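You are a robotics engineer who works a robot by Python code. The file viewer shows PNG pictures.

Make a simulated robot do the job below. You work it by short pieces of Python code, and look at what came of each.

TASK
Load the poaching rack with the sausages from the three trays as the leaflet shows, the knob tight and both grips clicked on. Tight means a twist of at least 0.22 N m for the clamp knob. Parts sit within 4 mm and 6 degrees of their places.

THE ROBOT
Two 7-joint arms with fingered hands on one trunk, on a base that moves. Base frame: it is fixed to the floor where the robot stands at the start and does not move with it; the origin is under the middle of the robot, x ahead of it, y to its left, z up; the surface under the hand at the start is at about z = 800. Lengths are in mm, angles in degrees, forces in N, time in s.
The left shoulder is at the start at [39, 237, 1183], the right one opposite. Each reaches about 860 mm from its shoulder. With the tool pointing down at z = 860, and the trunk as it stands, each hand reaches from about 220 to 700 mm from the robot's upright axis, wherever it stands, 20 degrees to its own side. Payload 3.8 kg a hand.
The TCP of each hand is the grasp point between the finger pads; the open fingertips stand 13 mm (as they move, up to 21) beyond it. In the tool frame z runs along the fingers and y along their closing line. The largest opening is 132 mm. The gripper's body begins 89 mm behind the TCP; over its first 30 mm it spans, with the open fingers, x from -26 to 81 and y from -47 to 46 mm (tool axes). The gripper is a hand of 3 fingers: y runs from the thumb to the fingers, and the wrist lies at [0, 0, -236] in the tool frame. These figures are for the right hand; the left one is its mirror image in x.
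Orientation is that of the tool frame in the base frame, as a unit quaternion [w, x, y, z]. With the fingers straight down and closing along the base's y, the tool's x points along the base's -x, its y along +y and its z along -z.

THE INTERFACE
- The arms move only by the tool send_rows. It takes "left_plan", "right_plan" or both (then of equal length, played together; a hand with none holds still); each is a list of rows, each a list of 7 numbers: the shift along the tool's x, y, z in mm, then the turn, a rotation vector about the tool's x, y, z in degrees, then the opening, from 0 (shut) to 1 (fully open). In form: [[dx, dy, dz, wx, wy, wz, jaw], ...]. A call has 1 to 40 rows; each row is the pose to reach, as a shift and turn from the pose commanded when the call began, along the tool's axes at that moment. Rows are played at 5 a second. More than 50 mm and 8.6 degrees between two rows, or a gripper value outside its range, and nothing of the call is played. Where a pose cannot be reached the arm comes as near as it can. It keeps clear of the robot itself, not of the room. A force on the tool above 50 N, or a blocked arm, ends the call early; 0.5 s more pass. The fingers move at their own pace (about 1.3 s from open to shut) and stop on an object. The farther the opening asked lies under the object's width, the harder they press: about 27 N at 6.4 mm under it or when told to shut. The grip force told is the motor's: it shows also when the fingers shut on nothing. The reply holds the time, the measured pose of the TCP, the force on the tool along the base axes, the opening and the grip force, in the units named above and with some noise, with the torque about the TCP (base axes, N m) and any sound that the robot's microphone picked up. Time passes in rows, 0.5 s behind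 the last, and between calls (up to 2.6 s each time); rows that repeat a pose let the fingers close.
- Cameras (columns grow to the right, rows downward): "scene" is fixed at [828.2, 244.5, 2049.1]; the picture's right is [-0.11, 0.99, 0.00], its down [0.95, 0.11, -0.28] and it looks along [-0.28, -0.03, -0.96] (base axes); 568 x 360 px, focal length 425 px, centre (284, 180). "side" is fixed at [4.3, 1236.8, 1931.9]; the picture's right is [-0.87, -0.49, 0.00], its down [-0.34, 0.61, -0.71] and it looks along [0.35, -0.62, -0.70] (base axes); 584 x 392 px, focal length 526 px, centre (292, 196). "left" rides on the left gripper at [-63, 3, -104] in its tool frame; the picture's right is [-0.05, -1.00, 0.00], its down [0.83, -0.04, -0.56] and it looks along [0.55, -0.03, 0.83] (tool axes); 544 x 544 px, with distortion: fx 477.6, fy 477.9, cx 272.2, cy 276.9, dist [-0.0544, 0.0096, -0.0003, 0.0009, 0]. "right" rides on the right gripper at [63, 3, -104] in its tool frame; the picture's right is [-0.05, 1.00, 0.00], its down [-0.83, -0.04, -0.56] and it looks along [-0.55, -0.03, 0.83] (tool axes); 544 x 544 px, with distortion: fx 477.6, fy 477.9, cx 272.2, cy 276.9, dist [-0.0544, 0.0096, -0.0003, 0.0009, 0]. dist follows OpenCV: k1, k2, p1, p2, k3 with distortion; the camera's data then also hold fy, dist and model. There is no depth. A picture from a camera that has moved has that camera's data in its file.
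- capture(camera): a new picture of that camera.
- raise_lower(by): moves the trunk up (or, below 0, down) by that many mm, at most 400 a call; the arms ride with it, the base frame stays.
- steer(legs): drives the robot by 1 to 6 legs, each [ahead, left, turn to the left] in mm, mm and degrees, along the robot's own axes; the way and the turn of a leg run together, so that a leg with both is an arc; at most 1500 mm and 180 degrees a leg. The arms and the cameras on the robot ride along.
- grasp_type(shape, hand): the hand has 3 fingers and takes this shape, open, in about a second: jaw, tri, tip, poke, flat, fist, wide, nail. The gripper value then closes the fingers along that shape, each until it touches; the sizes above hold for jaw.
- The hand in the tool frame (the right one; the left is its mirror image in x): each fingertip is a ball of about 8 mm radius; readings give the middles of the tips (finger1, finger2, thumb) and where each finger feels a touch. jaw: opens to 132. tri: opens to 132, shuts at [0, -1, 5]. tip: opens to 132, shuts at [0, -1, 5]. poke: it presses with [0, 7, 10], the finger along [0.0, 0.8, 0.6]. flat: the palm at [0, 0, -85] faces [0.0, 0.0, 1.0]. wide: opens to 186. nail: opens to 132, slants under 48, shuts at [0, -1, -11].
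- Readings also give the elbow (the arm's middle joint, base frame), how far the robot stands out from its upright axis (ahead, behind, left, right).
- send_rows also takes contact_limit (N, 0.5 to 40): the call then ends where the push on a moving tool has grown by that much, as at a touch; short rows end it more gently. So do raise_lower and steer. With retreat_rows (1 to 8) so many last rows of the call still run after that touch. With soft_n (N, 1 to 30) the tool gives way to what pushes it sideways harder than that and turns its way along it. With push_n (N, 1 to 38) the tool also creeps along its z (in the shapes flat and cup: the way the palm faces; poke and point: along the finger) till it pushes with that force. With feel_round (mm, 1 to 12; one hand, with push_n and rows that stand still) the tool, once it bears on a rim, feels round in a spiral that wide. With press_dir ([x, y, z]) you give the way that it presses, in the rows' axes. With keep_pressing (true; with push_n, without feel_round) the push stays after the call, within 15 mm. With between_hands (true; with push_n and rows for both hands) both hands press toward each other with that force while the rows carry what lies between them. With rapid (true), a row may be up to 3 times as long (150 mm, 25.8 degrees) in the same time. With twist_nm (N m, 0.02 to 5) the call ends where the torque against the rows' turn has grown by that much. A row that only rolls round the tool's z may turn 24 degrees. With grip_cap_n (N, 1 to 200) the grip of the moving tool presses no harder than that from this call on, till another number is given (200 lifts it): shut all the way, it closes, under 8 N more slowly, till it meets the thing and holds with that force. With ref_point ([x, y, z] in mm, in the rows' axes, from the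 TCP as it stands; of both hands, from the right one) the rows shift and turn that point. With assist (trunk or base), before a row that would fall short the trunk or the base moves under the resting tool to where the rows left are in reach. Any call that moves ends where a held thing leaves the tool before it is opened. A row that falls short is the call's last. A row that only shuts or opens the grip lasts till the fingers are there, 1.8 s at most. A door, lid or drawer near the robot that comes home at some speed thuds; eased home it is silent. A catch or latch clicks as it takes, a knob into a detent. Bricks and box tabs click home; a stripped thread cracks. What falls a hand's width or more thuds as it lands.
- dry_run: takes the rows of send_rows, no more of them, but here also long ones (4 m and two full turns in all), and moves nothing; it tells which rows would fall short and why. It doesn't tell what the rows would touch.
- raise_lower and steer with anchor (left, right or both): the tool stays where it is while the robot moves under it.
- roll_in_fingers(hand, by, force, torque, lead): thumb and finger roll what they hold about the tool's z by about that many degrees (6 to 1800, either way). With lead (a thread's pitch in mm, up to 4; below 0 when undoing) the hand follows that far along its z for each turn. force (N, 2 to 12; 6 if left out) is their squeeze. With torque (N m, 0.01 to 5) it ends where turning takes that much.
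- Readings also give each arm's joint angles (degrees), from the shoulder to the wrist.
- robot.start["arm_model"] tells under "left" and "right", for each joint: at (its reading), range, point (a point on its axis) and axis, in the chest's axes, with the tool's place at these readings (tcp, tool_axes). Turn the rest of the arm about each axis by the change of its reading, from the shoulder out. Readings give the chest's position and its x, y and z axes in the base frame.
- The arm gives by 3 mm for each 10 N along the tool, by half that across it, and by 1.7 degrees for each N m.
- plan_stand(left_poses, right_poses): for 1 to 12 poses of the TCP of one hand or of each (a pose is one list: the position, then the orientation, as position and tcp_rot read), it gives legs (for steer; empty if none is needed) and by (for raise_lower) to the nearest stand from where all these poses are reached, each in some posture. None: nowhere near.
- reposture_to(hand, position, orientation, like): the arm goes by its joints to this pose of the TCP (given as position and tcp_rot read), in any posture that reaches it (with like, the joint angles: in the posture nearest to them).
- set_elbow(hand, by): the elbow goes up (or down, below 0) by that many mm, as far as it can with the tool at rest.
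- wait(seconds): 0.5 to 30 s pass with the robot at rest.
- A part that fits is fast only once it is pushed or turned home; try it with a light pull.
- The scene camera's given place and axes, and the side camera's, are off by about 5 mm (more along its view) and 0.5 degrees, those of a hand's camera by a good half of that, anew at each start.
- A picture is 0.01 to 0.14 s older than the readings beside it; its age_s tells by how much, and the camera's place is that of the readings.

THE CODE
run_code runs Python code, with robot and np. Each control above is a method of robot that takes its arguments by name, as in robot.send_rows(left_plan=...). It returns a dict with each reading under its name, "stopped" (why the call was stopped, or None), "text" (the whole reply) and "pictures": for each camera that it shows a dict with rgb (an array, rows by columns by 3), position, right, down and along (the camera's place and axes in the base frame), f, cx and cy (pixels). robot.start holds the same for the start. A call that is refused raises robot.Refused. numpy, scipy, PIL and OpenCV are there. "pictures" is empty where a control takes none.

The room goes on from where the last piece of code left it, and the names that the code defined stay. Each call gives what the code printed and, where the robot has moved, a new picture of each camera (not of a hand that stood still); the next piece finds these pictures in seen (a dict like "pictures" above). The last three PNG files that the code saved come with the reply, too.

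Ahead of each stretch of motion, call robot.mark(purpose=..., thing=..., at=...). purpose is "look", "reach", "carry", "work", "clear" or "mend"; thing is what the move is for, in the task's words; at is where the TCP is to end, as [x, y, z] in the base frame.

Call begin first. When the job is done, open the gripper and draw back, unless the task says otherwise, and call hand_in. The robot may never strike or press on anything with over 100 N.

Request:
begin()

```text
The code runs in /workdir/runs/start0.
clock: 0.0
left_position: [409.6, 158.1, 1011.5]
left_tcp_rot: [-0.001, 0.0, 1.0, -0.001]
left_contact_force: [-0.4, 0.2, 0.2]
left_moment: [0.01, 0.0, -0.01]
left_width: 132.2
left_gripper_force: 0.0
left_shape: jaw
left_fingertips: [[-12.5, 73.8, 5.2], [11.6, 73.6, 5.6], [0.7, -74.2, 4.0]]
left_joint angles: [91.0, 62.3, -61.9, 114.7, -82.0, 96.0, -17.0]
left_elbow: [293.0, 429.2, 1213.7]
right_position: [335.2, -160.1, 1059.6]
right_tcp_rot: [0.001, 0.0, 1.0, 0.0]
right_contact_force: [0.0, 0.2, 0.1]
right_moment: [0.03, 0.03, 0.01]
right_width: 131.9
right_gripper_force: 0.0
right_shape: jaw
right_fingertips: [[12.1, 73.8, 5.1], [-11.7, 73.9, 5.6], [0.4, -74.4, 3.6]]
right_joint angles: [91.2, 65.8, -51.4, 127.9, 107.2, -101.6, -5.0]
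right_elbow: [281.8, -443.5, 1227.1]
trunk travel left (down, up): [-467.0, 15.0]
robot x, y, heading: [-1.3, 1.2, -0.1]
stands out: [497.0, 280.0, 496.0, 515.0]
chest position: [-4.7, -0.1, 1171.7]
chest axes: [[0.9815, 0.0, -0.1917], [0.0, 1.0, 0.0], [0.1917, 0.0, 0.9815]]
at 0 s; pictures: scene, right, left, side
```

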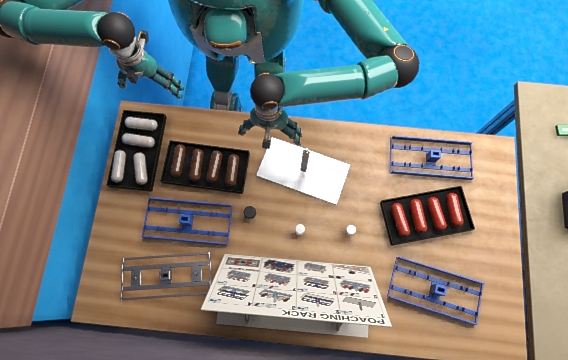

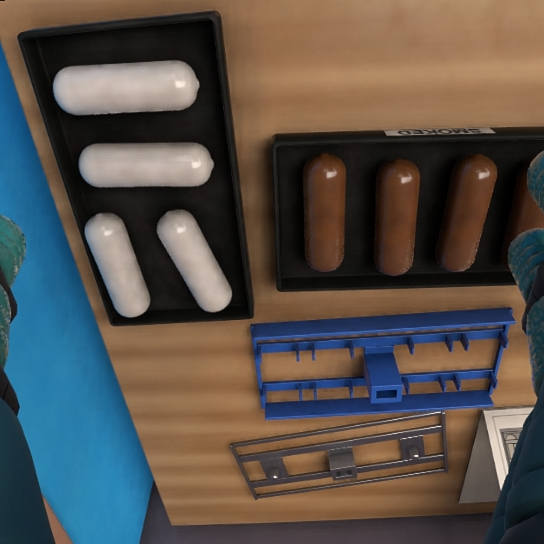

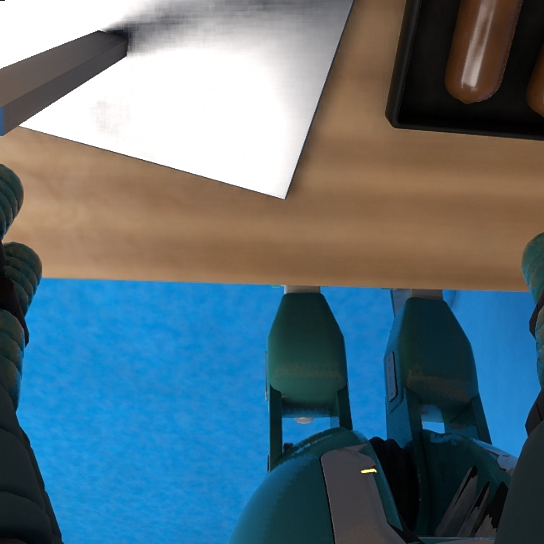

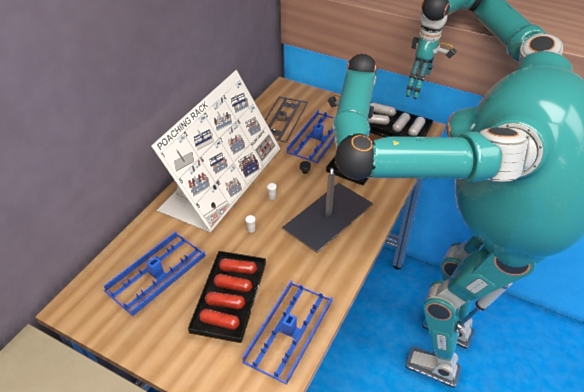

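```python
import numpy as np, cv2, os
from PIL import Image
print(robot.start.keys())
P=robot.start['pictures']
for k,v in P.items():
    print(k,{a:(b if a!='rgb' else b.shape) for a,b in v.items()})
def save(name,img,box=None,s=3):
    im=Image.fromarray(img)
    if box: im=im.crop(box)
    im=im.resize((int(im.width*s),int(im.height*s)),Image.LANCZOS)
    im.save(name)
save('sc.png',P['scene']['rgb'],(60,80,540,350),3)
im=Image.fromarray(P['scene']['rgb']).crop((195,245,400,335)).rotate(180); im.resize((im.width*7,im.height*7),Image.LANCZOS).save('leaf.png')
save('side.png',P['side']['rgb'],(90,50,440,392),4)
print(robot.start['arm_model'])
print([m for m in dir(robot) if not m.startswith('_')])
```

```text
dict_keys(['stopped', 'text', 'clock', 'left_position', 'left_tcp_rot', 'left_contact_force', 'left_moment', 'left_width', 'left_gripper_force', 'left_shape', 'left_fingertips', 'left_joint angles', 'left_elbow', 'right_position', 'right_tcp_rot', 'right_contact_force', 'right_moment', 'right_width', 'right_gripper_force', 'right_shape', 'right_fingertips', 'right_joint angles', 'right_elbow', 'trunk travel left (down, up)', 'robot x, y, heading', 'stands out', 'chest position', 'chest axes', 'pictures', 'arm_model'])
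scene {'position': array([ 828.2,  244.5, 2049.1]), 'right': array([-0.1148,  0.9934,  0.    ]), 'down': array([ 0.9542,  0.1102, -0.2782]), 'along': array([-0.2764, -0.0319, -0.9605]), 'f': 425.3, 'cx': 284.0, 'cy': 180.0, 'age_s': 0.065, 'rgb': (360, 568, 3)}
right {'position': array([ 272.5, -156.5, 1163. ]), 'right': array([0.0537, 0.9985, 0.0015]), 'down': array([ 0.8302, -0.0456,  0.5557]), 'along': array([ 0.555 , -0.0286, -0.8314]), 'f': 477.6, 'cx': 272.2, 'cy': 276.9, 'fy': 477.9, 'dist': array([-0.0544,  0.0096, -0.0003,  0.0009,  0.    ]), 'model': 'radial', 'age_s': 0.041, 'rgb': (544, 544, 3)}
left {'position': array([ 473. ,  160.9, 1116.3]), 'right': array([ 5.290e-02, -9.986e-01,  7.000e-04]), 'down': array([-0.8307, -0.0436,  0.555 ]), 'along': array([-0.5542, -0.03  , -0.8319]), 'f': 477.6, 'cx': 272.2, 'cy': 276.9, 'fy': 477.9, 'dist': array([-0.0544,  0.0096, -0.0003,  0.0009,  0.    ]), 'model': 'radial', 'age_s': 0.032, 'rgb': (544, 544, 3)}
side {'position': array([   4.3, 1236.8, 1931.9]), 'right': array([-0.8719, -0.4897,  0.    ]), 'down': array([-0.3429,  0.6107, -0.7138]), 'along': array([ 0.3495, -0.6224, -0.7004]), 'f': 525.6, 'cx': 292.0, 'cy': 196.0, 'age_s': 0.048, 'rgb': (392, 584, 3)}
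{'left': {'at': [90.99, 62.28, -61.93, 114.69, -82.03, 95.99, -16.99], 'range': [[-66.0, 170.0], [-23.0, 147.0], [-147.0, 147.0], [2.0, 144.0], [-164.0, 164.0], [-115.0, 115.0], [-172.0, 172.0]], 'point': [[20.0, 173.9, 0.0], [40.4, 236.8, 19.8], [108.7, 301.9, 41.2], [286.2, 431.9, 99.2], [338.1, 350.3, 123.6], [391.8, 157.9, 155.6], [402.4, 157.9, 101.6]], 'axis': [[0.0, -0.9553, -0.2955], [-0.0172, -0.2955, 0.9552], [-0.7059, -0.673, -0.2209], [0.3484, -0.0584, -0.9355], [-0.2655, 0.9511, -0.1582], [0.9386, 0.2924, 0.1832], [-0.1916, 0.0, 0.9815]], 'slides': [False, False, False, False, False, False, False], 'tcp': [437.1, 157.9, -76.3], 'tool_axes': [[-0.9815, -0.0002, -0.1916], [-0.0002, 1.0, -0.0001], [0.1916, 0.0, -0.9815]]}, 'right': {'at': [91.24, 65.76, -51.43, 127.89, 107.16, -101.62, -5.01], 'range': [[-66.0, 170.0], [-23.0, 147.0], [-147.0, 147.0], [2.0, 144.0], [-164.0, 164.0], [-115.0, 115.0], [-172.0, 172.0]], 'point': [[20.0, -173.9, 0.0], [40.4, -236.8, 19.9], [104.4, -305.6, 42.7], [270.6, -446.2, 109.2], [300.8, -357.5, 143.4], [310.1, -160.0, 186.7], [320.6, -160.0, 132.8]], 'axis': [[0.0, -0.9553, 0.2955], [0.0216, -0.2954, -0.9551], [0.6615, -0.7121, 0.2352], [-0.4842, -0.1661, 0.8591], [0.0457, 0.9757, 0.2144], [0.9777, -0.0877, 0.1908], [0.1915, 0.0003, -0.9815]], 'slides': [False, False, False, False, False, False, False], 'tcp': [355.3, -160.0, -45.2], 'tool_axes': [[-0.9815, 0.0004, -0.1915], [0.0003, 1.0, 0.0003], [0.1915, 0.0003, -0.9815]]}}
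['Refused', 'start']
at 0 s; pictures: sc.png, leaf.png, side.png
```

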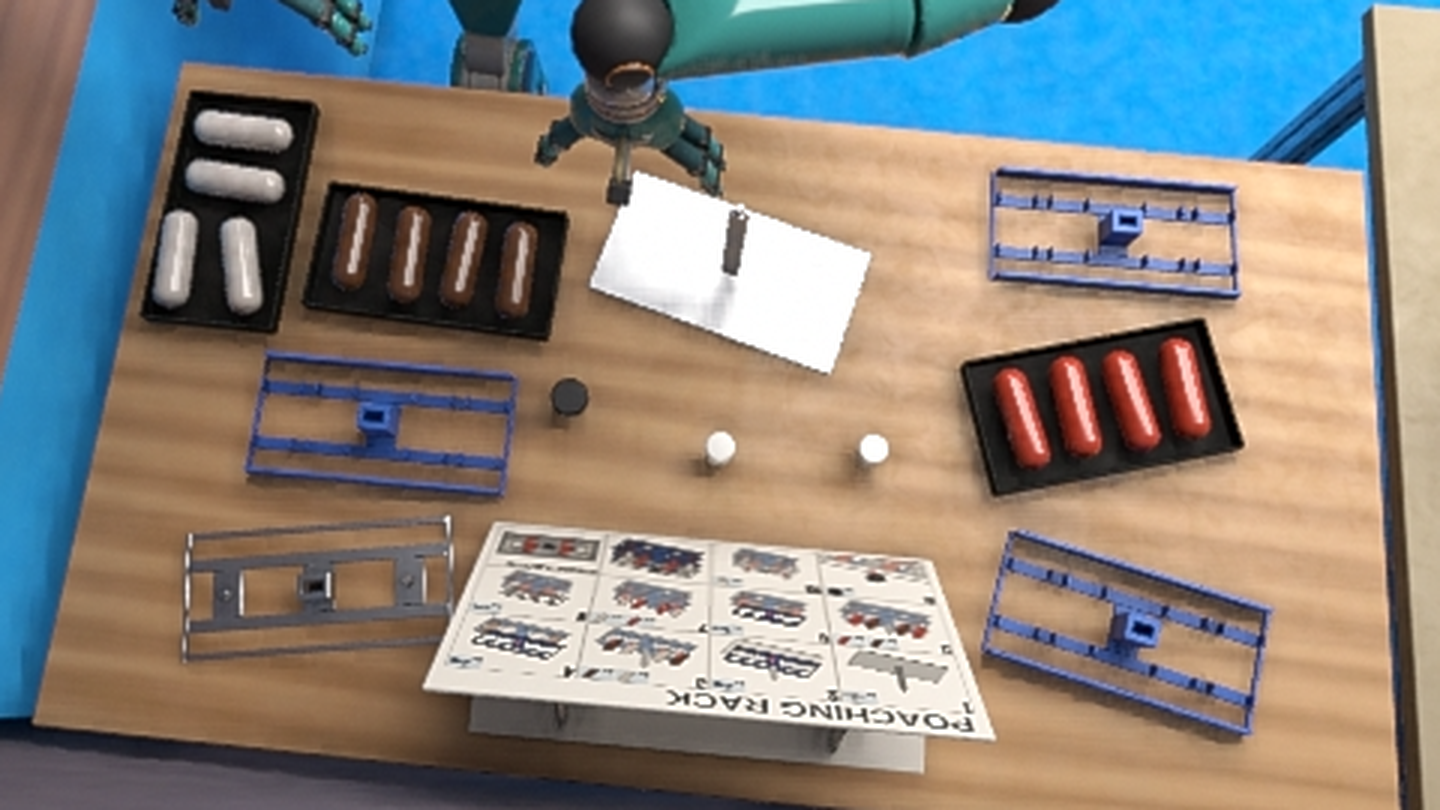

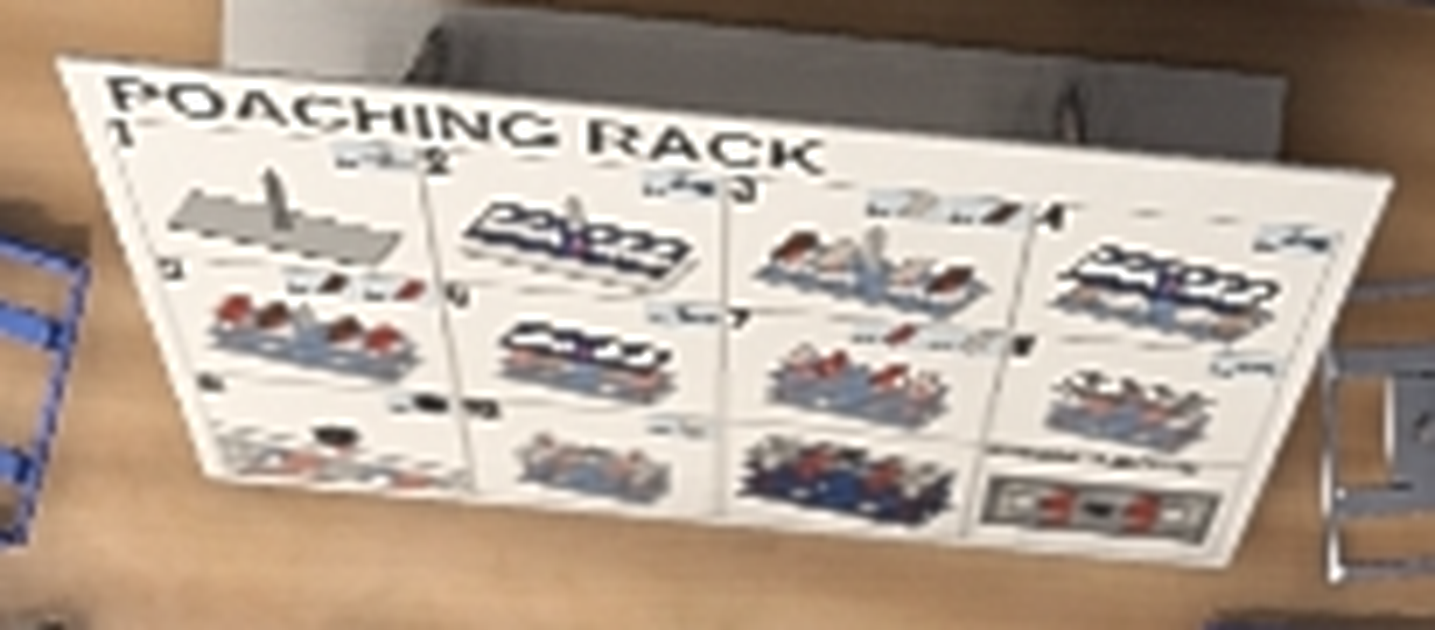

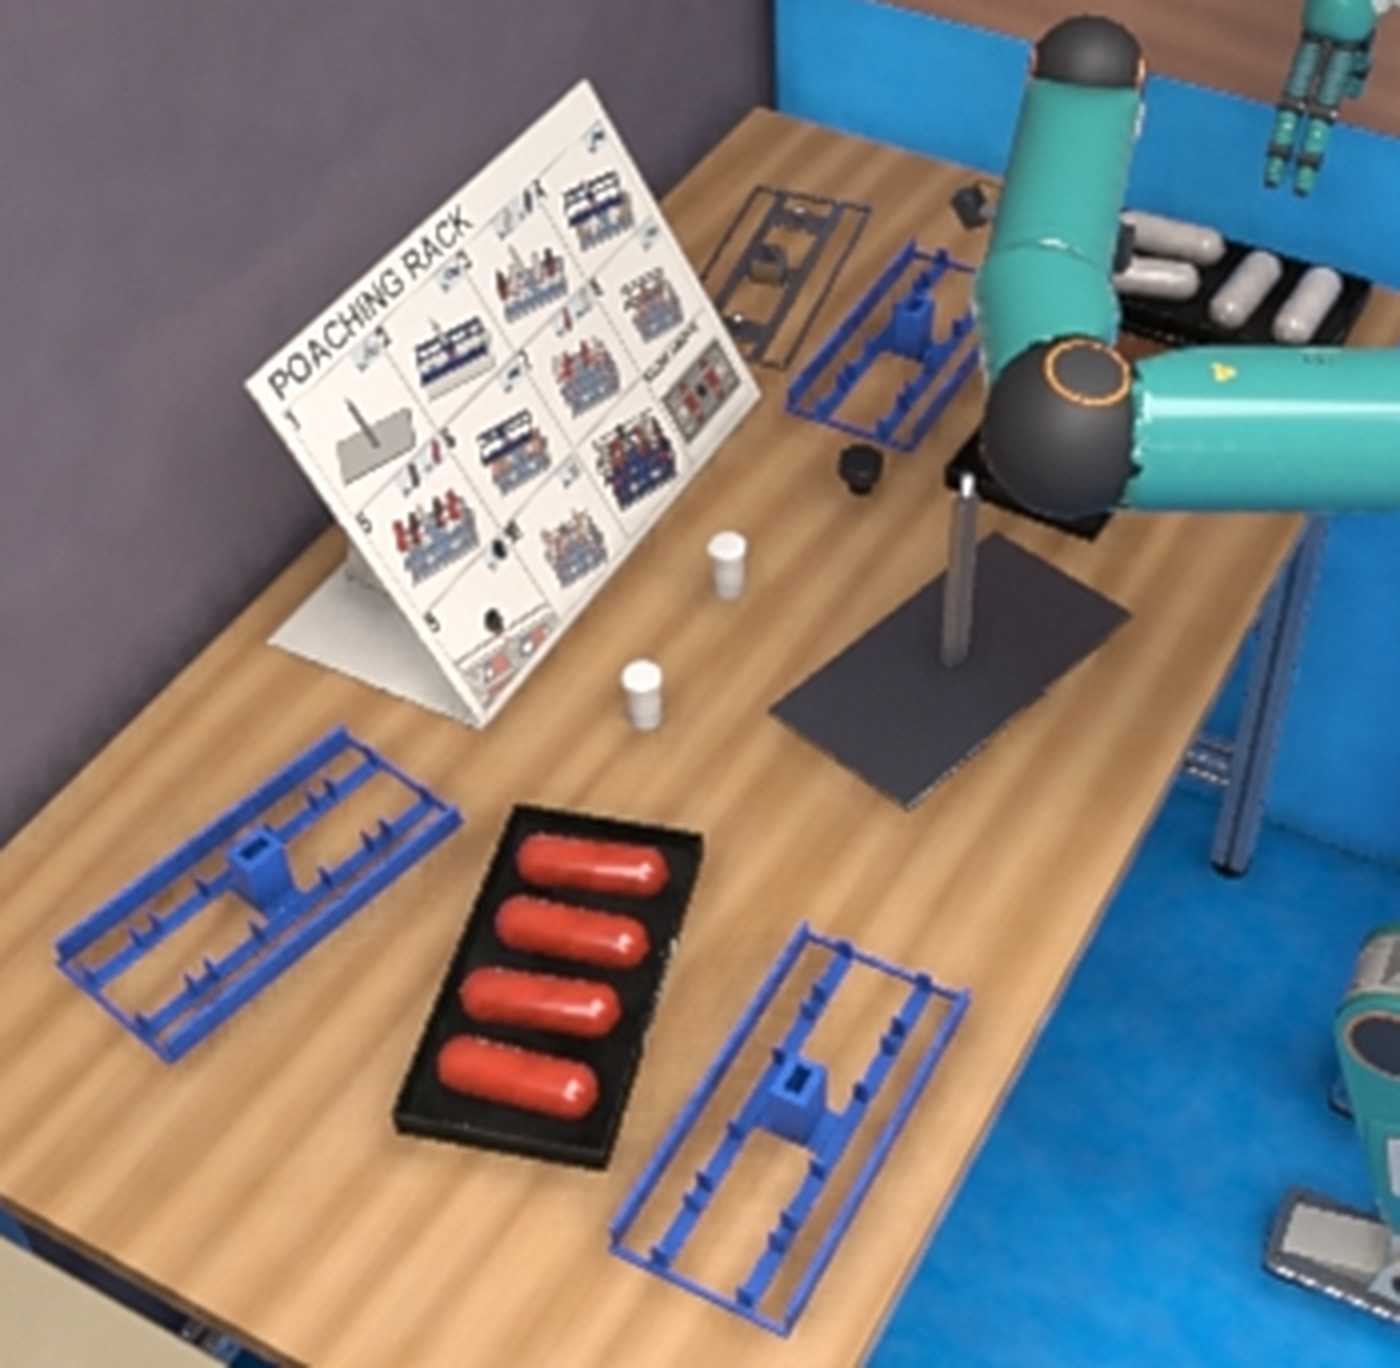

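```python
from scipy.spatial.transform import Rotation as Rot
from scipy.optimize import least_squares
def ray(c,u,v):
    if 'dist' in c and c['dist'] is not None:
        K=np.array([[c['f'],0,c['cx']],[0,c.get('fy',c['f']),c['cy']],[0,0,1.]])
        x,y=cv2.undistortPoints(np.array([[[u,v]]],float),K,np.array(c['dist'],float))[0,0]
    else:
        x,y=(u-c['cx'])/c['f'],(v-c['cy'])/c['f']
    d=np.array(c['along'])+x*np.array(c['right'])+y*np.array(c['down'])
    return np.array(c['position'],float),d/np.linalg.norm(d)
def onz(c,u,v,z):
    o,d=ray(c,u,v); return o+d*(z-o[2])/d[2]
def proj(c,p):
    p=np.atleast_2d(np.array(p,float))-np.array(c['position'])
    X=p@np.array(c['right']);Y=p@np.array(c['down']);Z=p@np.array(c['along'])
    x=X/Z;y=Y/Z
    if 'dist' in c and c['dist'] is not None:
        k1,k2,p1,p2,k3=c['dist'];r2=x*x+y*y;s=1+k1*r2+k2*r2*r2+k3*r2**3
        x,y=x*s+2*p1*x*y+p2*(r2+2*x*x), y*s+p1*(r2+2*y*y)+2*p2*x*y
    return np.stack([c['f']*x+c['cx'],c.get('fy',c['f'])*y+c['cy']],-1)
def tri(obs):
    A=np.zeros((3,3));b=np.zeros(3)
    for c,u,v in obs:
        o,d=ray(c,u,v);M=np.eye(3)-np.outer(d,d);A+=M;b+=M@o
    p=np.linalg.solve(A,b)
    return p,[float(np.linalg.norm(np.cross(p-ray(c,u,v)[0],ray(c,u,v)[1]))) for c,u,v in obs]
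def avg(cam,n=8):
    ims=[]
    for i in range(n):
        r=robot.capture(camera=cam); c=r['pictures'][cam]; ims.append(c['rgb'].astype(float))
    c=dict(c); c['rgb']=np.clip(np.mean(ims,0),0,255).astype(np.uint8); return c
SC=avg('scene',8); SD=avg('side',8); R0=avg('right',4); L0=avg('left',4)
# leaflet corners
sc_c=[(60+996/3,80+740/3),(60+424/3,80+688/3),(60+496/3,80+522/3),(60+932/3,80+560/3)]
sd_c=[(90+245/4,50+383/4),(90+585/4,50+78/4),(90+761/4,50+397/4),(90+482/4,50+727/4)]
LC=[]
for a,b in zip(sc_c,sd_c):
    p,e=tri([(SC,a[0]-.5,a[1]-.5),(SD,b[0]-.5,b[1]-.5)]);print(p.round(1),np.round(e,1));LC.append(p)
for nm,c,cs in (('l1.png',SC,sc_c),('l2.png',SD,sd_c)):
    H=cv2.getPerspectiveTransform(np.float32(cs)-.5,np.float32([[0,0],[1400,0],[1400,1000],[0,1000]]))
    Image.fromarray(cv2.warpPerspective(c['rgb'],H,(1400,1000),flags=cv2.INTER_CUBIC)).save(nm)
```

```text
[ 849.2  483.7 1066.9] [0.1 0.1]
[ 861.9   64.5 1070. ] [1. 1.]
[711.5  59.3 807.7] [1.1 1.1]
[698.6 478.5 808.5] [0.2 0.2]
at 0 s; pictures: l1.png, l2.png
```

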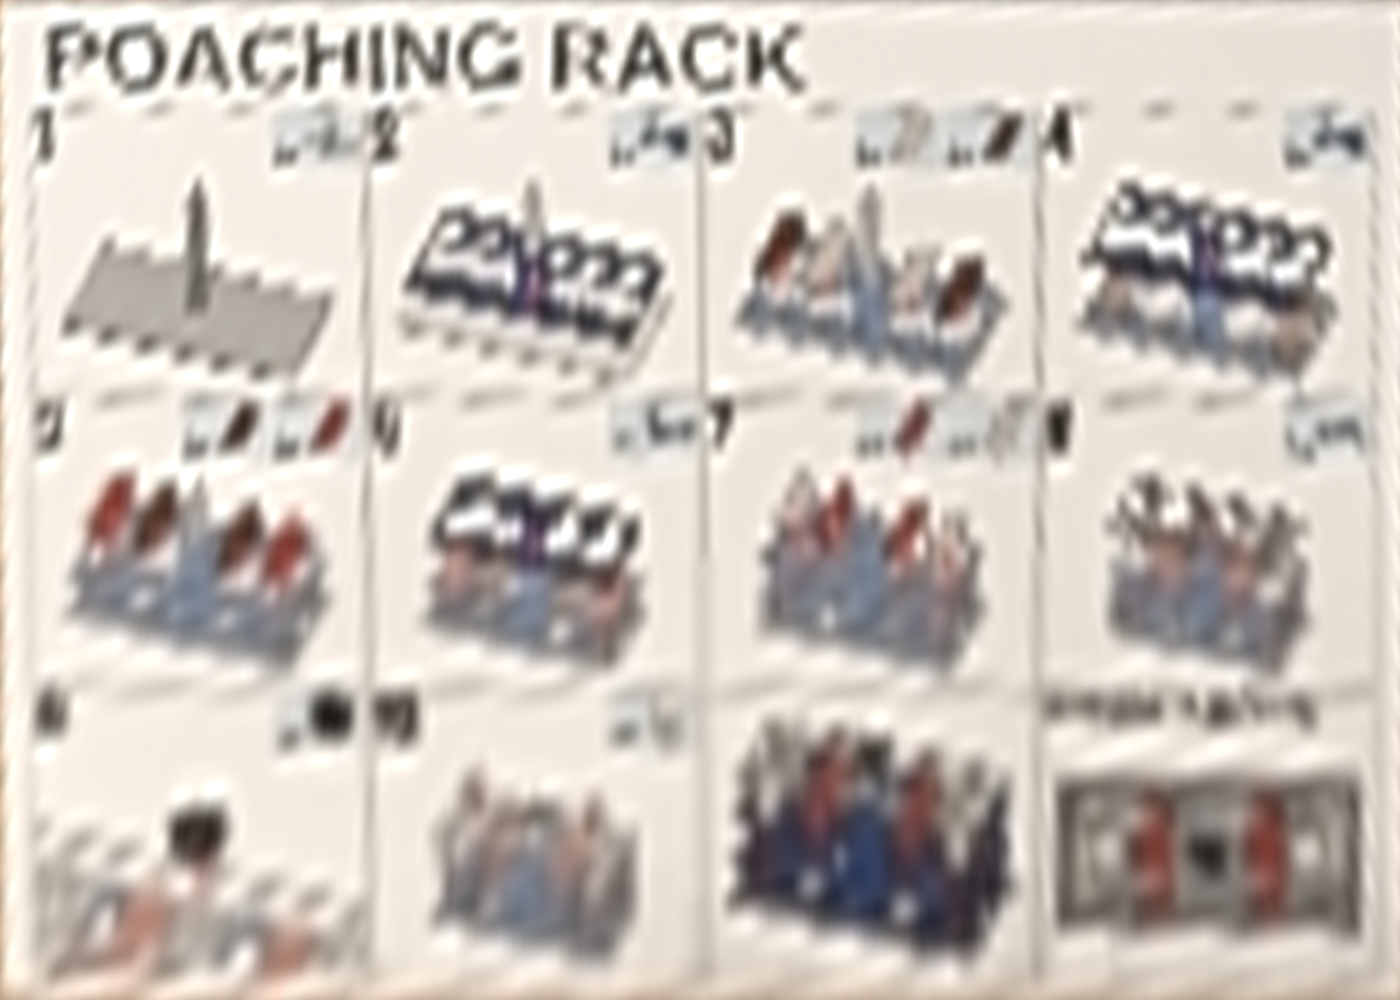

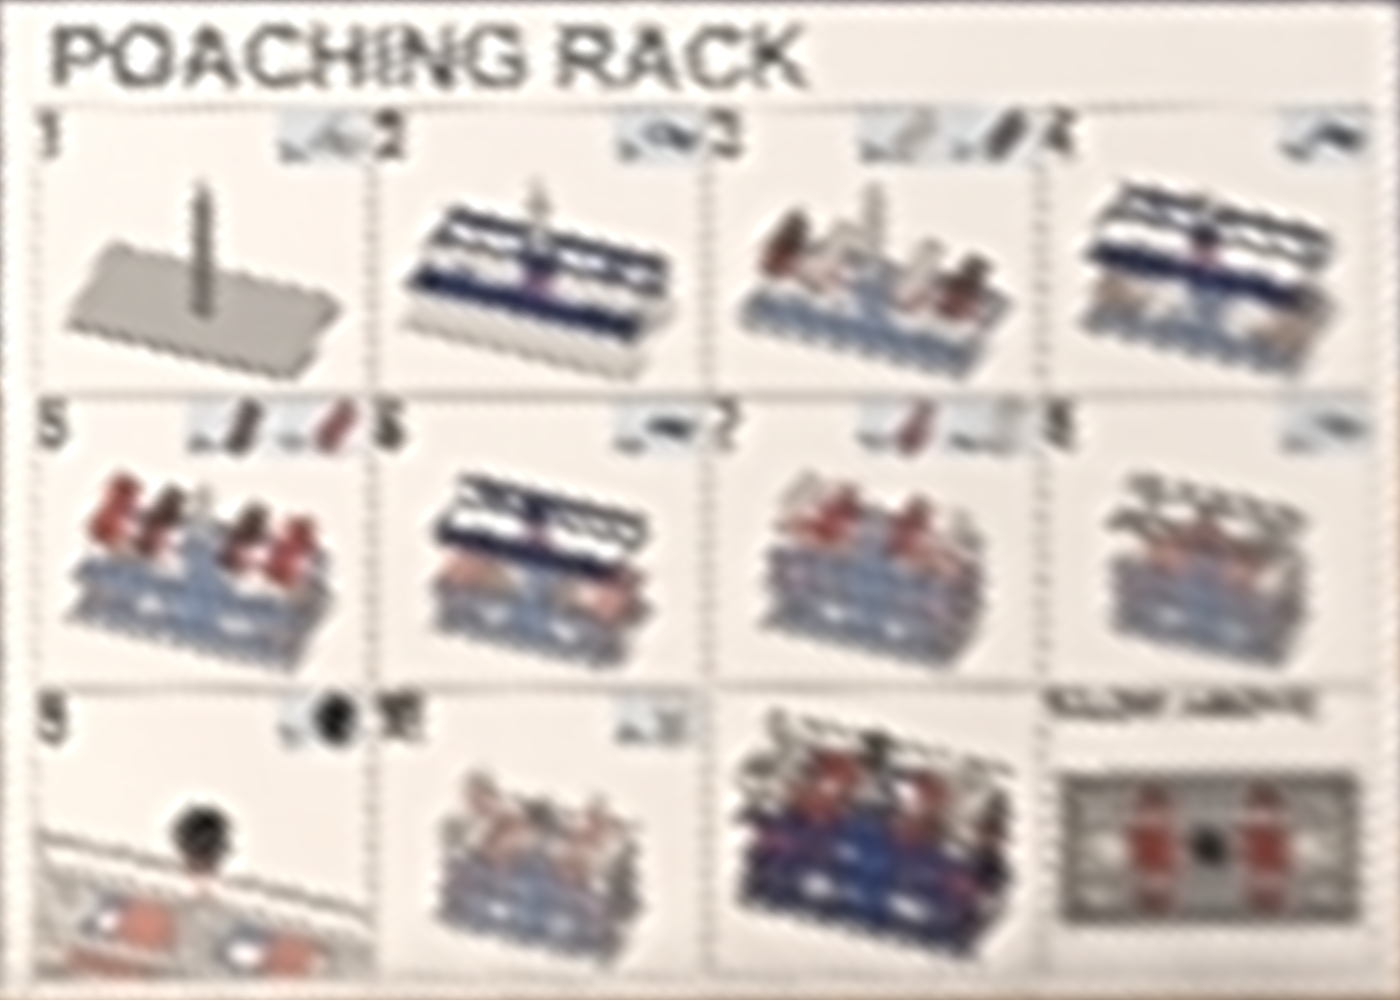

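```python
from PIL import ImageDraw
def crop(name,c,box,s,grid=10,pts=None):
    img=c['rgb'] if isinstance(c,dict) else c
    im=Image.fromarray(img).crop(box); im=im.resize((int(im.width*s),int(im.height*s)),Image.BICUBIC)
    d=ImageDraw.Draw(im)
    if grid:
        for u in range((box[0]//grid+1)*grid,box[2],grid):
            x=(u-box[0]+.5)*s; d.line([x,0,x,8],fill=(255,255,0)); d.text((x-8,9),str(u),fill=(255,255,0))
        for v in range((box[1]//grid+1)*grid,box[3],grid):
            y=(v-box[1]+.5)*s; d.line([0,y,8,y],fill=(255,255,0)); d.text((10,y-5),str(v),fill=(255,255,0))
    if pts is not None:
        for u,v in pts:
            x=(u-box[0]+.5)*s;y=(v-box[1]+.5)*s; d.ellipse([x-2,y-2,x+2,y+2],fill=(0,255,0))
    if name: im.save(name)
    return im
crop('a.png',R0,(220,290,530,520),5,20)
crop('b.png',SD,(230,260,345,392),10)
crop('c.png',SC,(375,125,495,335),7)
def S1(u,v): return (SC,60+u/3-.5,80+v/3-.5)
def S2(u,v): return (SD,90+u/4-.5,50+v/4-.5)
for nm,a,b in [('plate FL',(830,374),(771,710)),('plate NL',(872,254),(907,806)),('plate NR',(636,171),(1131,614)),('plate FR',(591,286),(997,534)),('grip1 top',(720,448),(727,546)),('grip2 top',(873,449),(642,675)),('knob top',(569,396),(860,463)),('hubA',(1126,219),(797,1080)),('hubB',(1142,628),(257,850)),('hubC',(376,415),(912,303)),('hubL',(314,584),(767,258)),('post top',(741,207),(967,480))]:
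    p,e=tri([S1(*a),S2(*b)]);print(nm,p.round(1),np.round(e,1))
```

```text
plate FL [527.2 365.7 810.2] [1.5 1.5]
plate NL [399.  398.5 813.4] [0.3 0.3]
plate NR [337.5 149.2 812.5] [1.2 1.2]
plate FR [465.  118.3 810.5] [0.1 0.1]
grip1 top [621.2 265.2 846.5] [0.3 0.3]
grip2 top [605.2 409.3 847.1] [0.2 0.2]
knob top [586.1 115.3 830.8] [2.1 2.1]
hubA [346.2 643.3 849.5] [0.2 0.2]
hubB [740.9 664.7 846.8] [0.9 0.9]
hubC [631.  -60.6 857.4] [2.6 2.6]
hubL [792.3 -96.7 825.1] [4.4 4.4]
post top [431.2 259.  990.7] [0.8 0.8]
at 0 s; pictures: a.png, b.png, c.png
```

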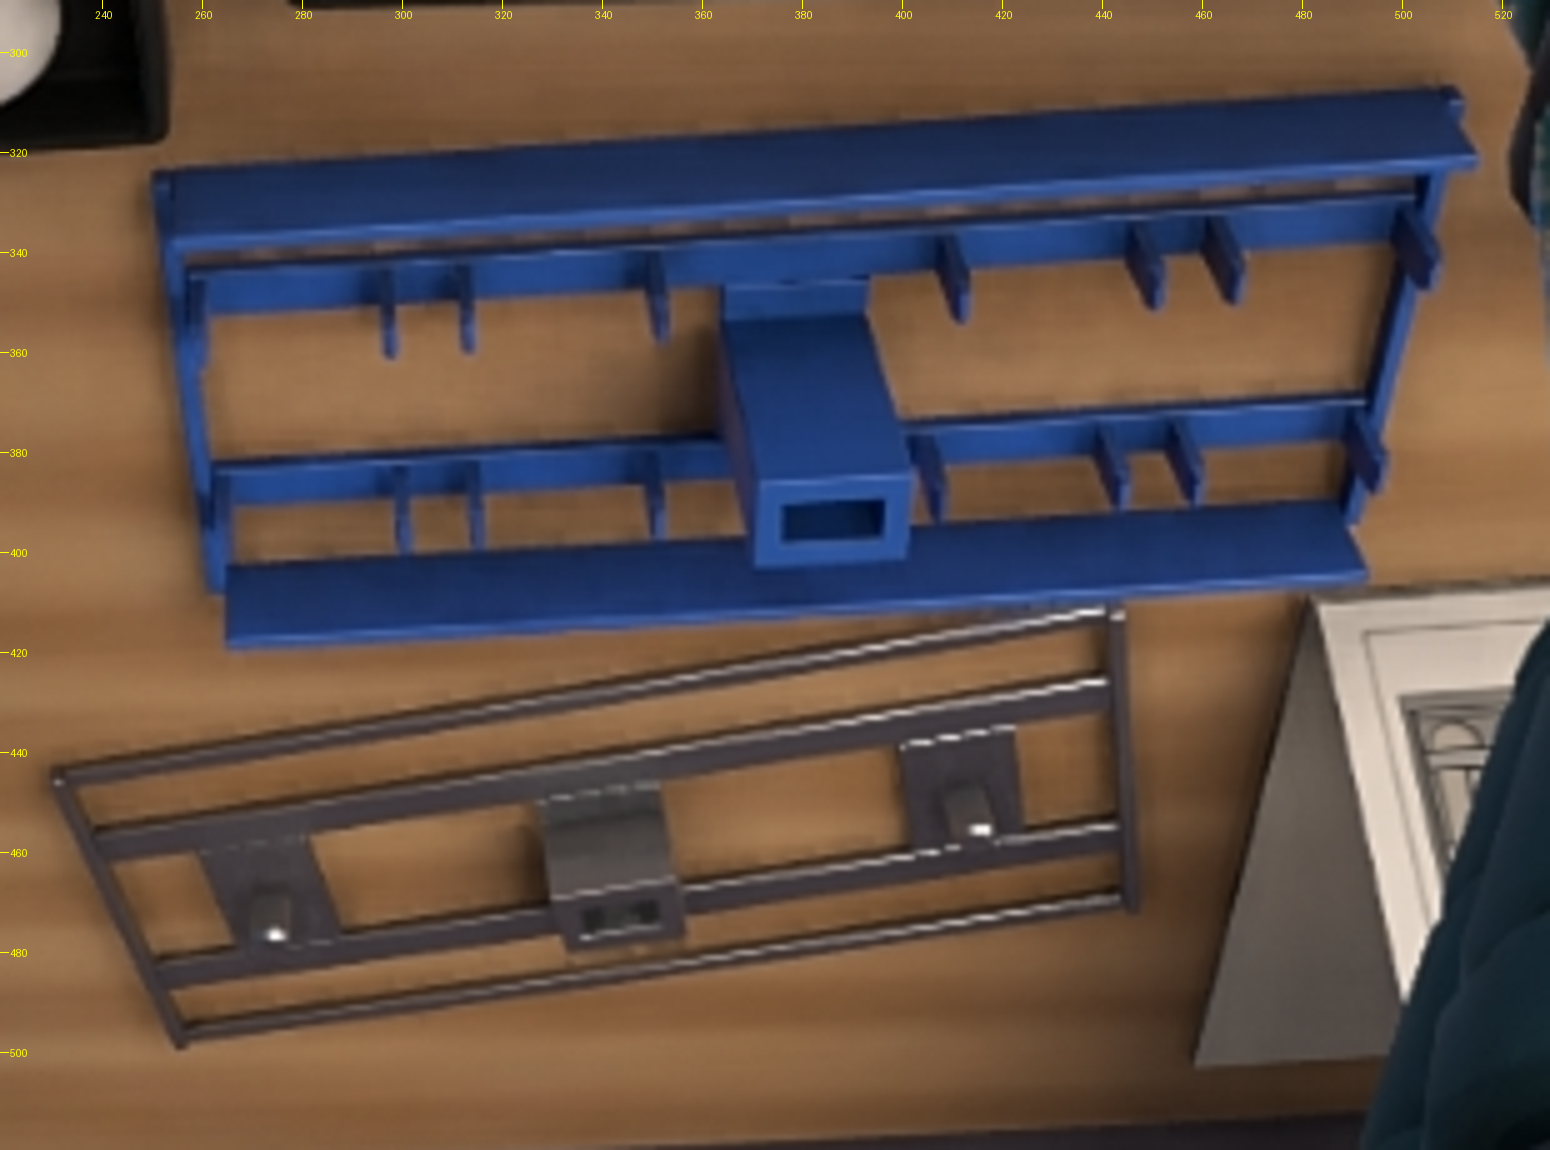

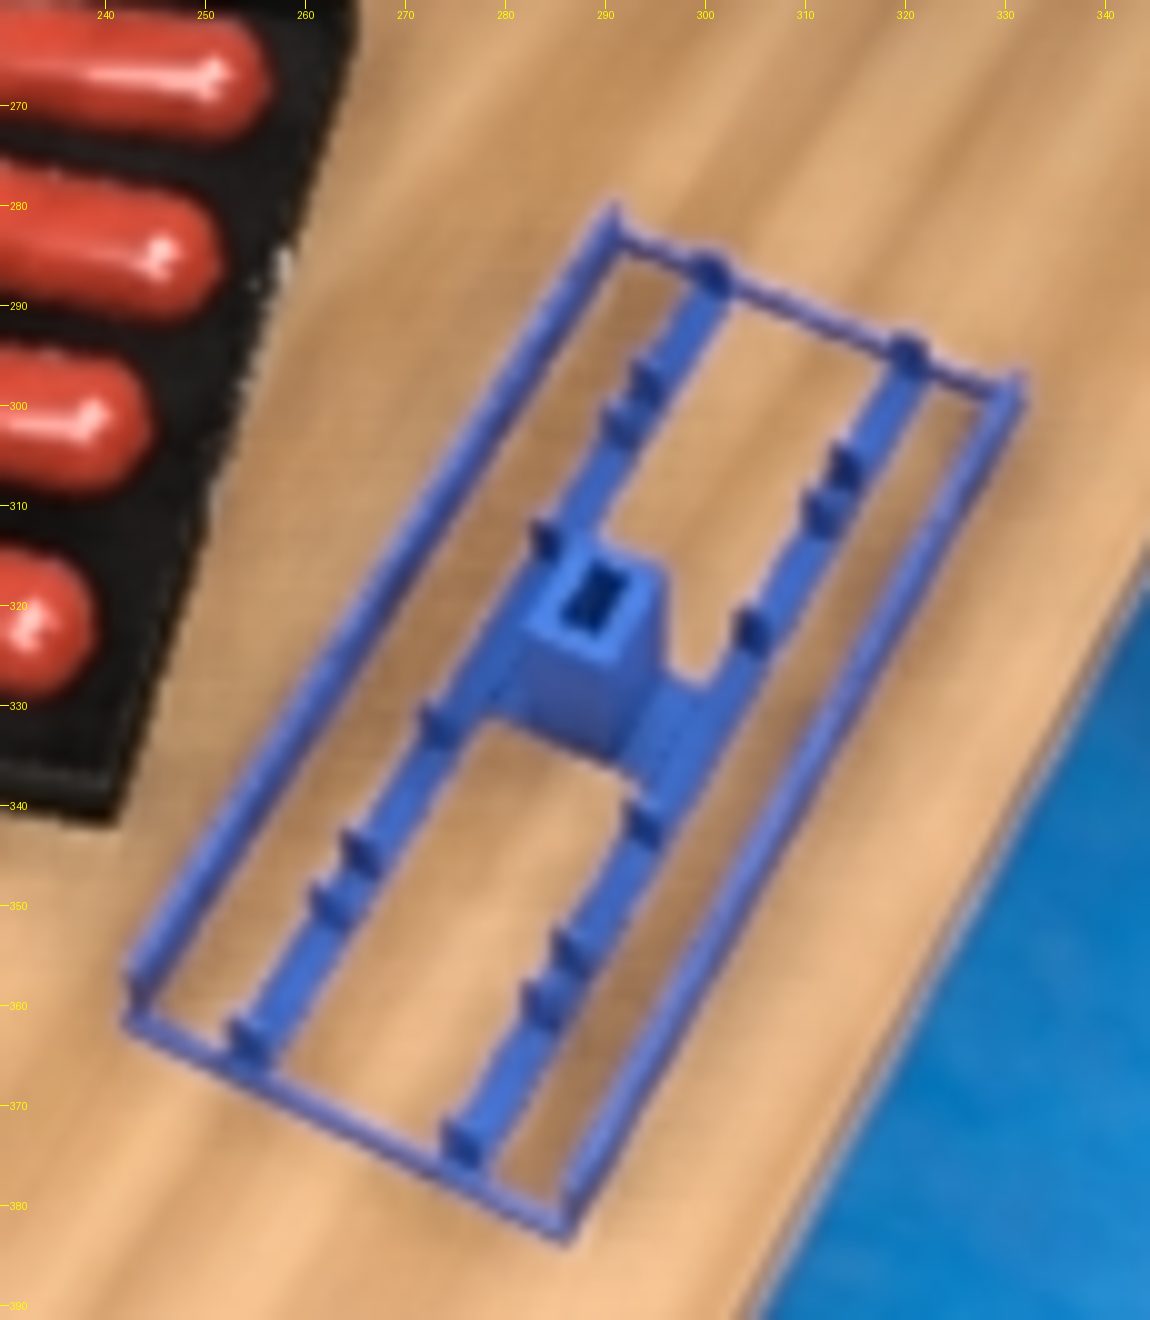

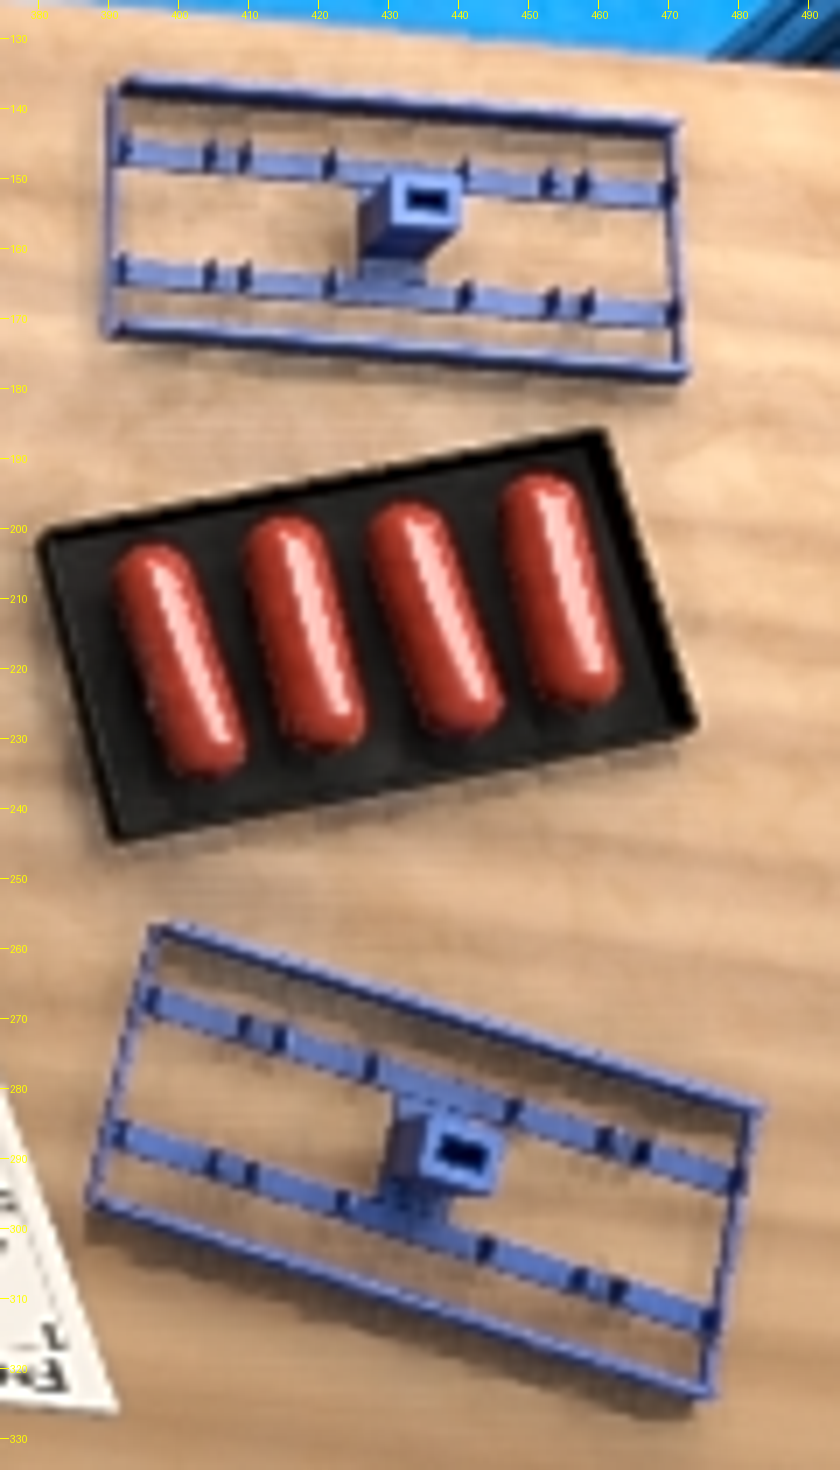

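```python
def cp(box,s):
    return lambda x,y:(box[0]+x/s-.5,box[1]+y/s-.5)
f=cp((220,290),5)
def sh(nm,c,uv,z): 
    p=onz(c,*uv,z);print(nm,p.round(1));return p
for z in (800,):
    a=sh('wall near bot L',R0,f(172,172),z+1);b=sh('wall near bot R',R0,f(1440,89),z+1)
    print(np.linalg.norm(a-b),np.degrees(np.arctan2(*(b-a)[1::-1])))
    for zz in (816,818,820,822):
        a=onz(R0,*f(172,245),zz);b=onz(R0,*f(1476,160),zz);c=onz(R0,*f(227,647),zz);d=onz(R0,*f(1367,578),zz);print(zz,a.round(1),b.round(1),c.round(1),d.round(1),(a+b+c+d)/4)
    for zz in (840,844,848,852):
        q=[onz(R0,*f(*xy),zz) for xy in ((756,481),(911,472),(907,558),(754,568))];print(zz,np.round(q,1)[:,:2].tolist(),np.mean(q,0).round(1))
        q=[onz(R0,*f(*xy),zz) for xy in ((780,505),(886,498),(884,535),(780,542))];print(zz,np.round(q,1)[:,:2].tolist(),np.mean(q,0).round(1))
    for xy in ((203,372),(391,356),(469,351),(662,341),(963,321),(1157,307),(1237,302),(1430,288)):
        sh('pin',R0,f(*xy),816)
    for xy in ((58,775),(1117,607),(1132,905),(182,1040)): sh('lid',R0,f(*xy),803)
    for xy in ((275,935),(980,829),(620,918)): sh('lidpeg',R0,f(*xy),820)
crop('a.png',R0,(0,0,544,330),2.8,20)
crop('b.png',SC,(100,0,330,170),6)
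crop('c.png',SD,(320,0,480,200),7)
```

```text
wall near bot L [ 568.3 -189.8  801. ]
wall near bot R [561.8  55.9 801. ]
245.7170172683563 91.49767161233135
816 [ 574.  -189.8  816. ] [567.4  57.9 816. ] [ 690.8 -186.6  816. ] [684.3  61.5 816. ] [629.10291855 -64.22374538 816.        ]
818 [ 572.2 -189.6  818. ] [565.7  56.6 818. ] [ 688.3 -186.4  818. ] [681.9  60.3 818. ] [627.04757032 -64.755597   818.        ]
820 [ 570.5 -189.4  820. ] [564.   55.4 820. ] [ 685.9 -186.2  820. ] [679.5  59.  820. ] [624.99222209 -65.28744861 820.        ]
822 [ 568.8 -189.2  822. ] [562.3  54.2 822. ] [ 683.5 -186.   822. ] [677.2  57.8 822. ] [622.93687385 -65.81930022 822.        ]
840 [[619.4, -79.5], [618.8, -49.7], [643.3, -48.0], [644.3, -78.3]] [631.4 -63.9 840. ]
840 [[626.4, -74.4], [625.8, -53.8], [636.3, -53.2], [637.0, -73.6]] [631.4 -63.8 840. ]
844 [[615.1, -80.5], [614.5, -51.0], [638.7, -49.3], [639.7, -79.3]] [627. -65. 844.]
844 [[622.0, -75.4], [621.4, -55.1], [631.8, -54.5], [632.5, -74.7]] [626.9 -64.9 844. ]
848 [[610.8, -81.4], [610.3, -52.3], [634.1, -50.6], [635.0, -80.2]] [622.6 -66.1 848. ]
848 [[617.7, -76.4], [617.0, -56.4], [627.3, -55.8], [628.0, -75.7]] [622.5 -66.1 848. ]
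852 [[606.5, -82.4], [606.0, -53.6], [629.5, -52.0], [630.4, -81.2]] [618.1 -67.3 852. ]
852 [[613.3, -77.4], [612.6, -57.6], [622.8, -57.0], [623.4, -76.7]] [618.  -67.2 852. ]
pin [ 607.6 -186.1  816. ]
pin [ 605.3 -148.6  816. ]
pin [ 604.8 -133.1  816. ]
pin [604.4 -94.9 816. ]
pin [602.6 -35.7 816. ]
pin [601.2   2.4 816. ]
pin [600.9  18.2 816. ]
pin [599.7  56.3 816. ]
lid [ 750.7 -231.   803. ]
lid [705.4  14.  803. ]
lid [820.4  35.5 803. ]
lid [ 864.9 -209.8  803. ]
lidpeg [ 792.7 -181.3  820. ]
lidpeg [761.4 -14.4 820. ]
lidpeg [790.7 -97.7 820. ]
at 0 s; pictures: a.png, b.png, c.png
```

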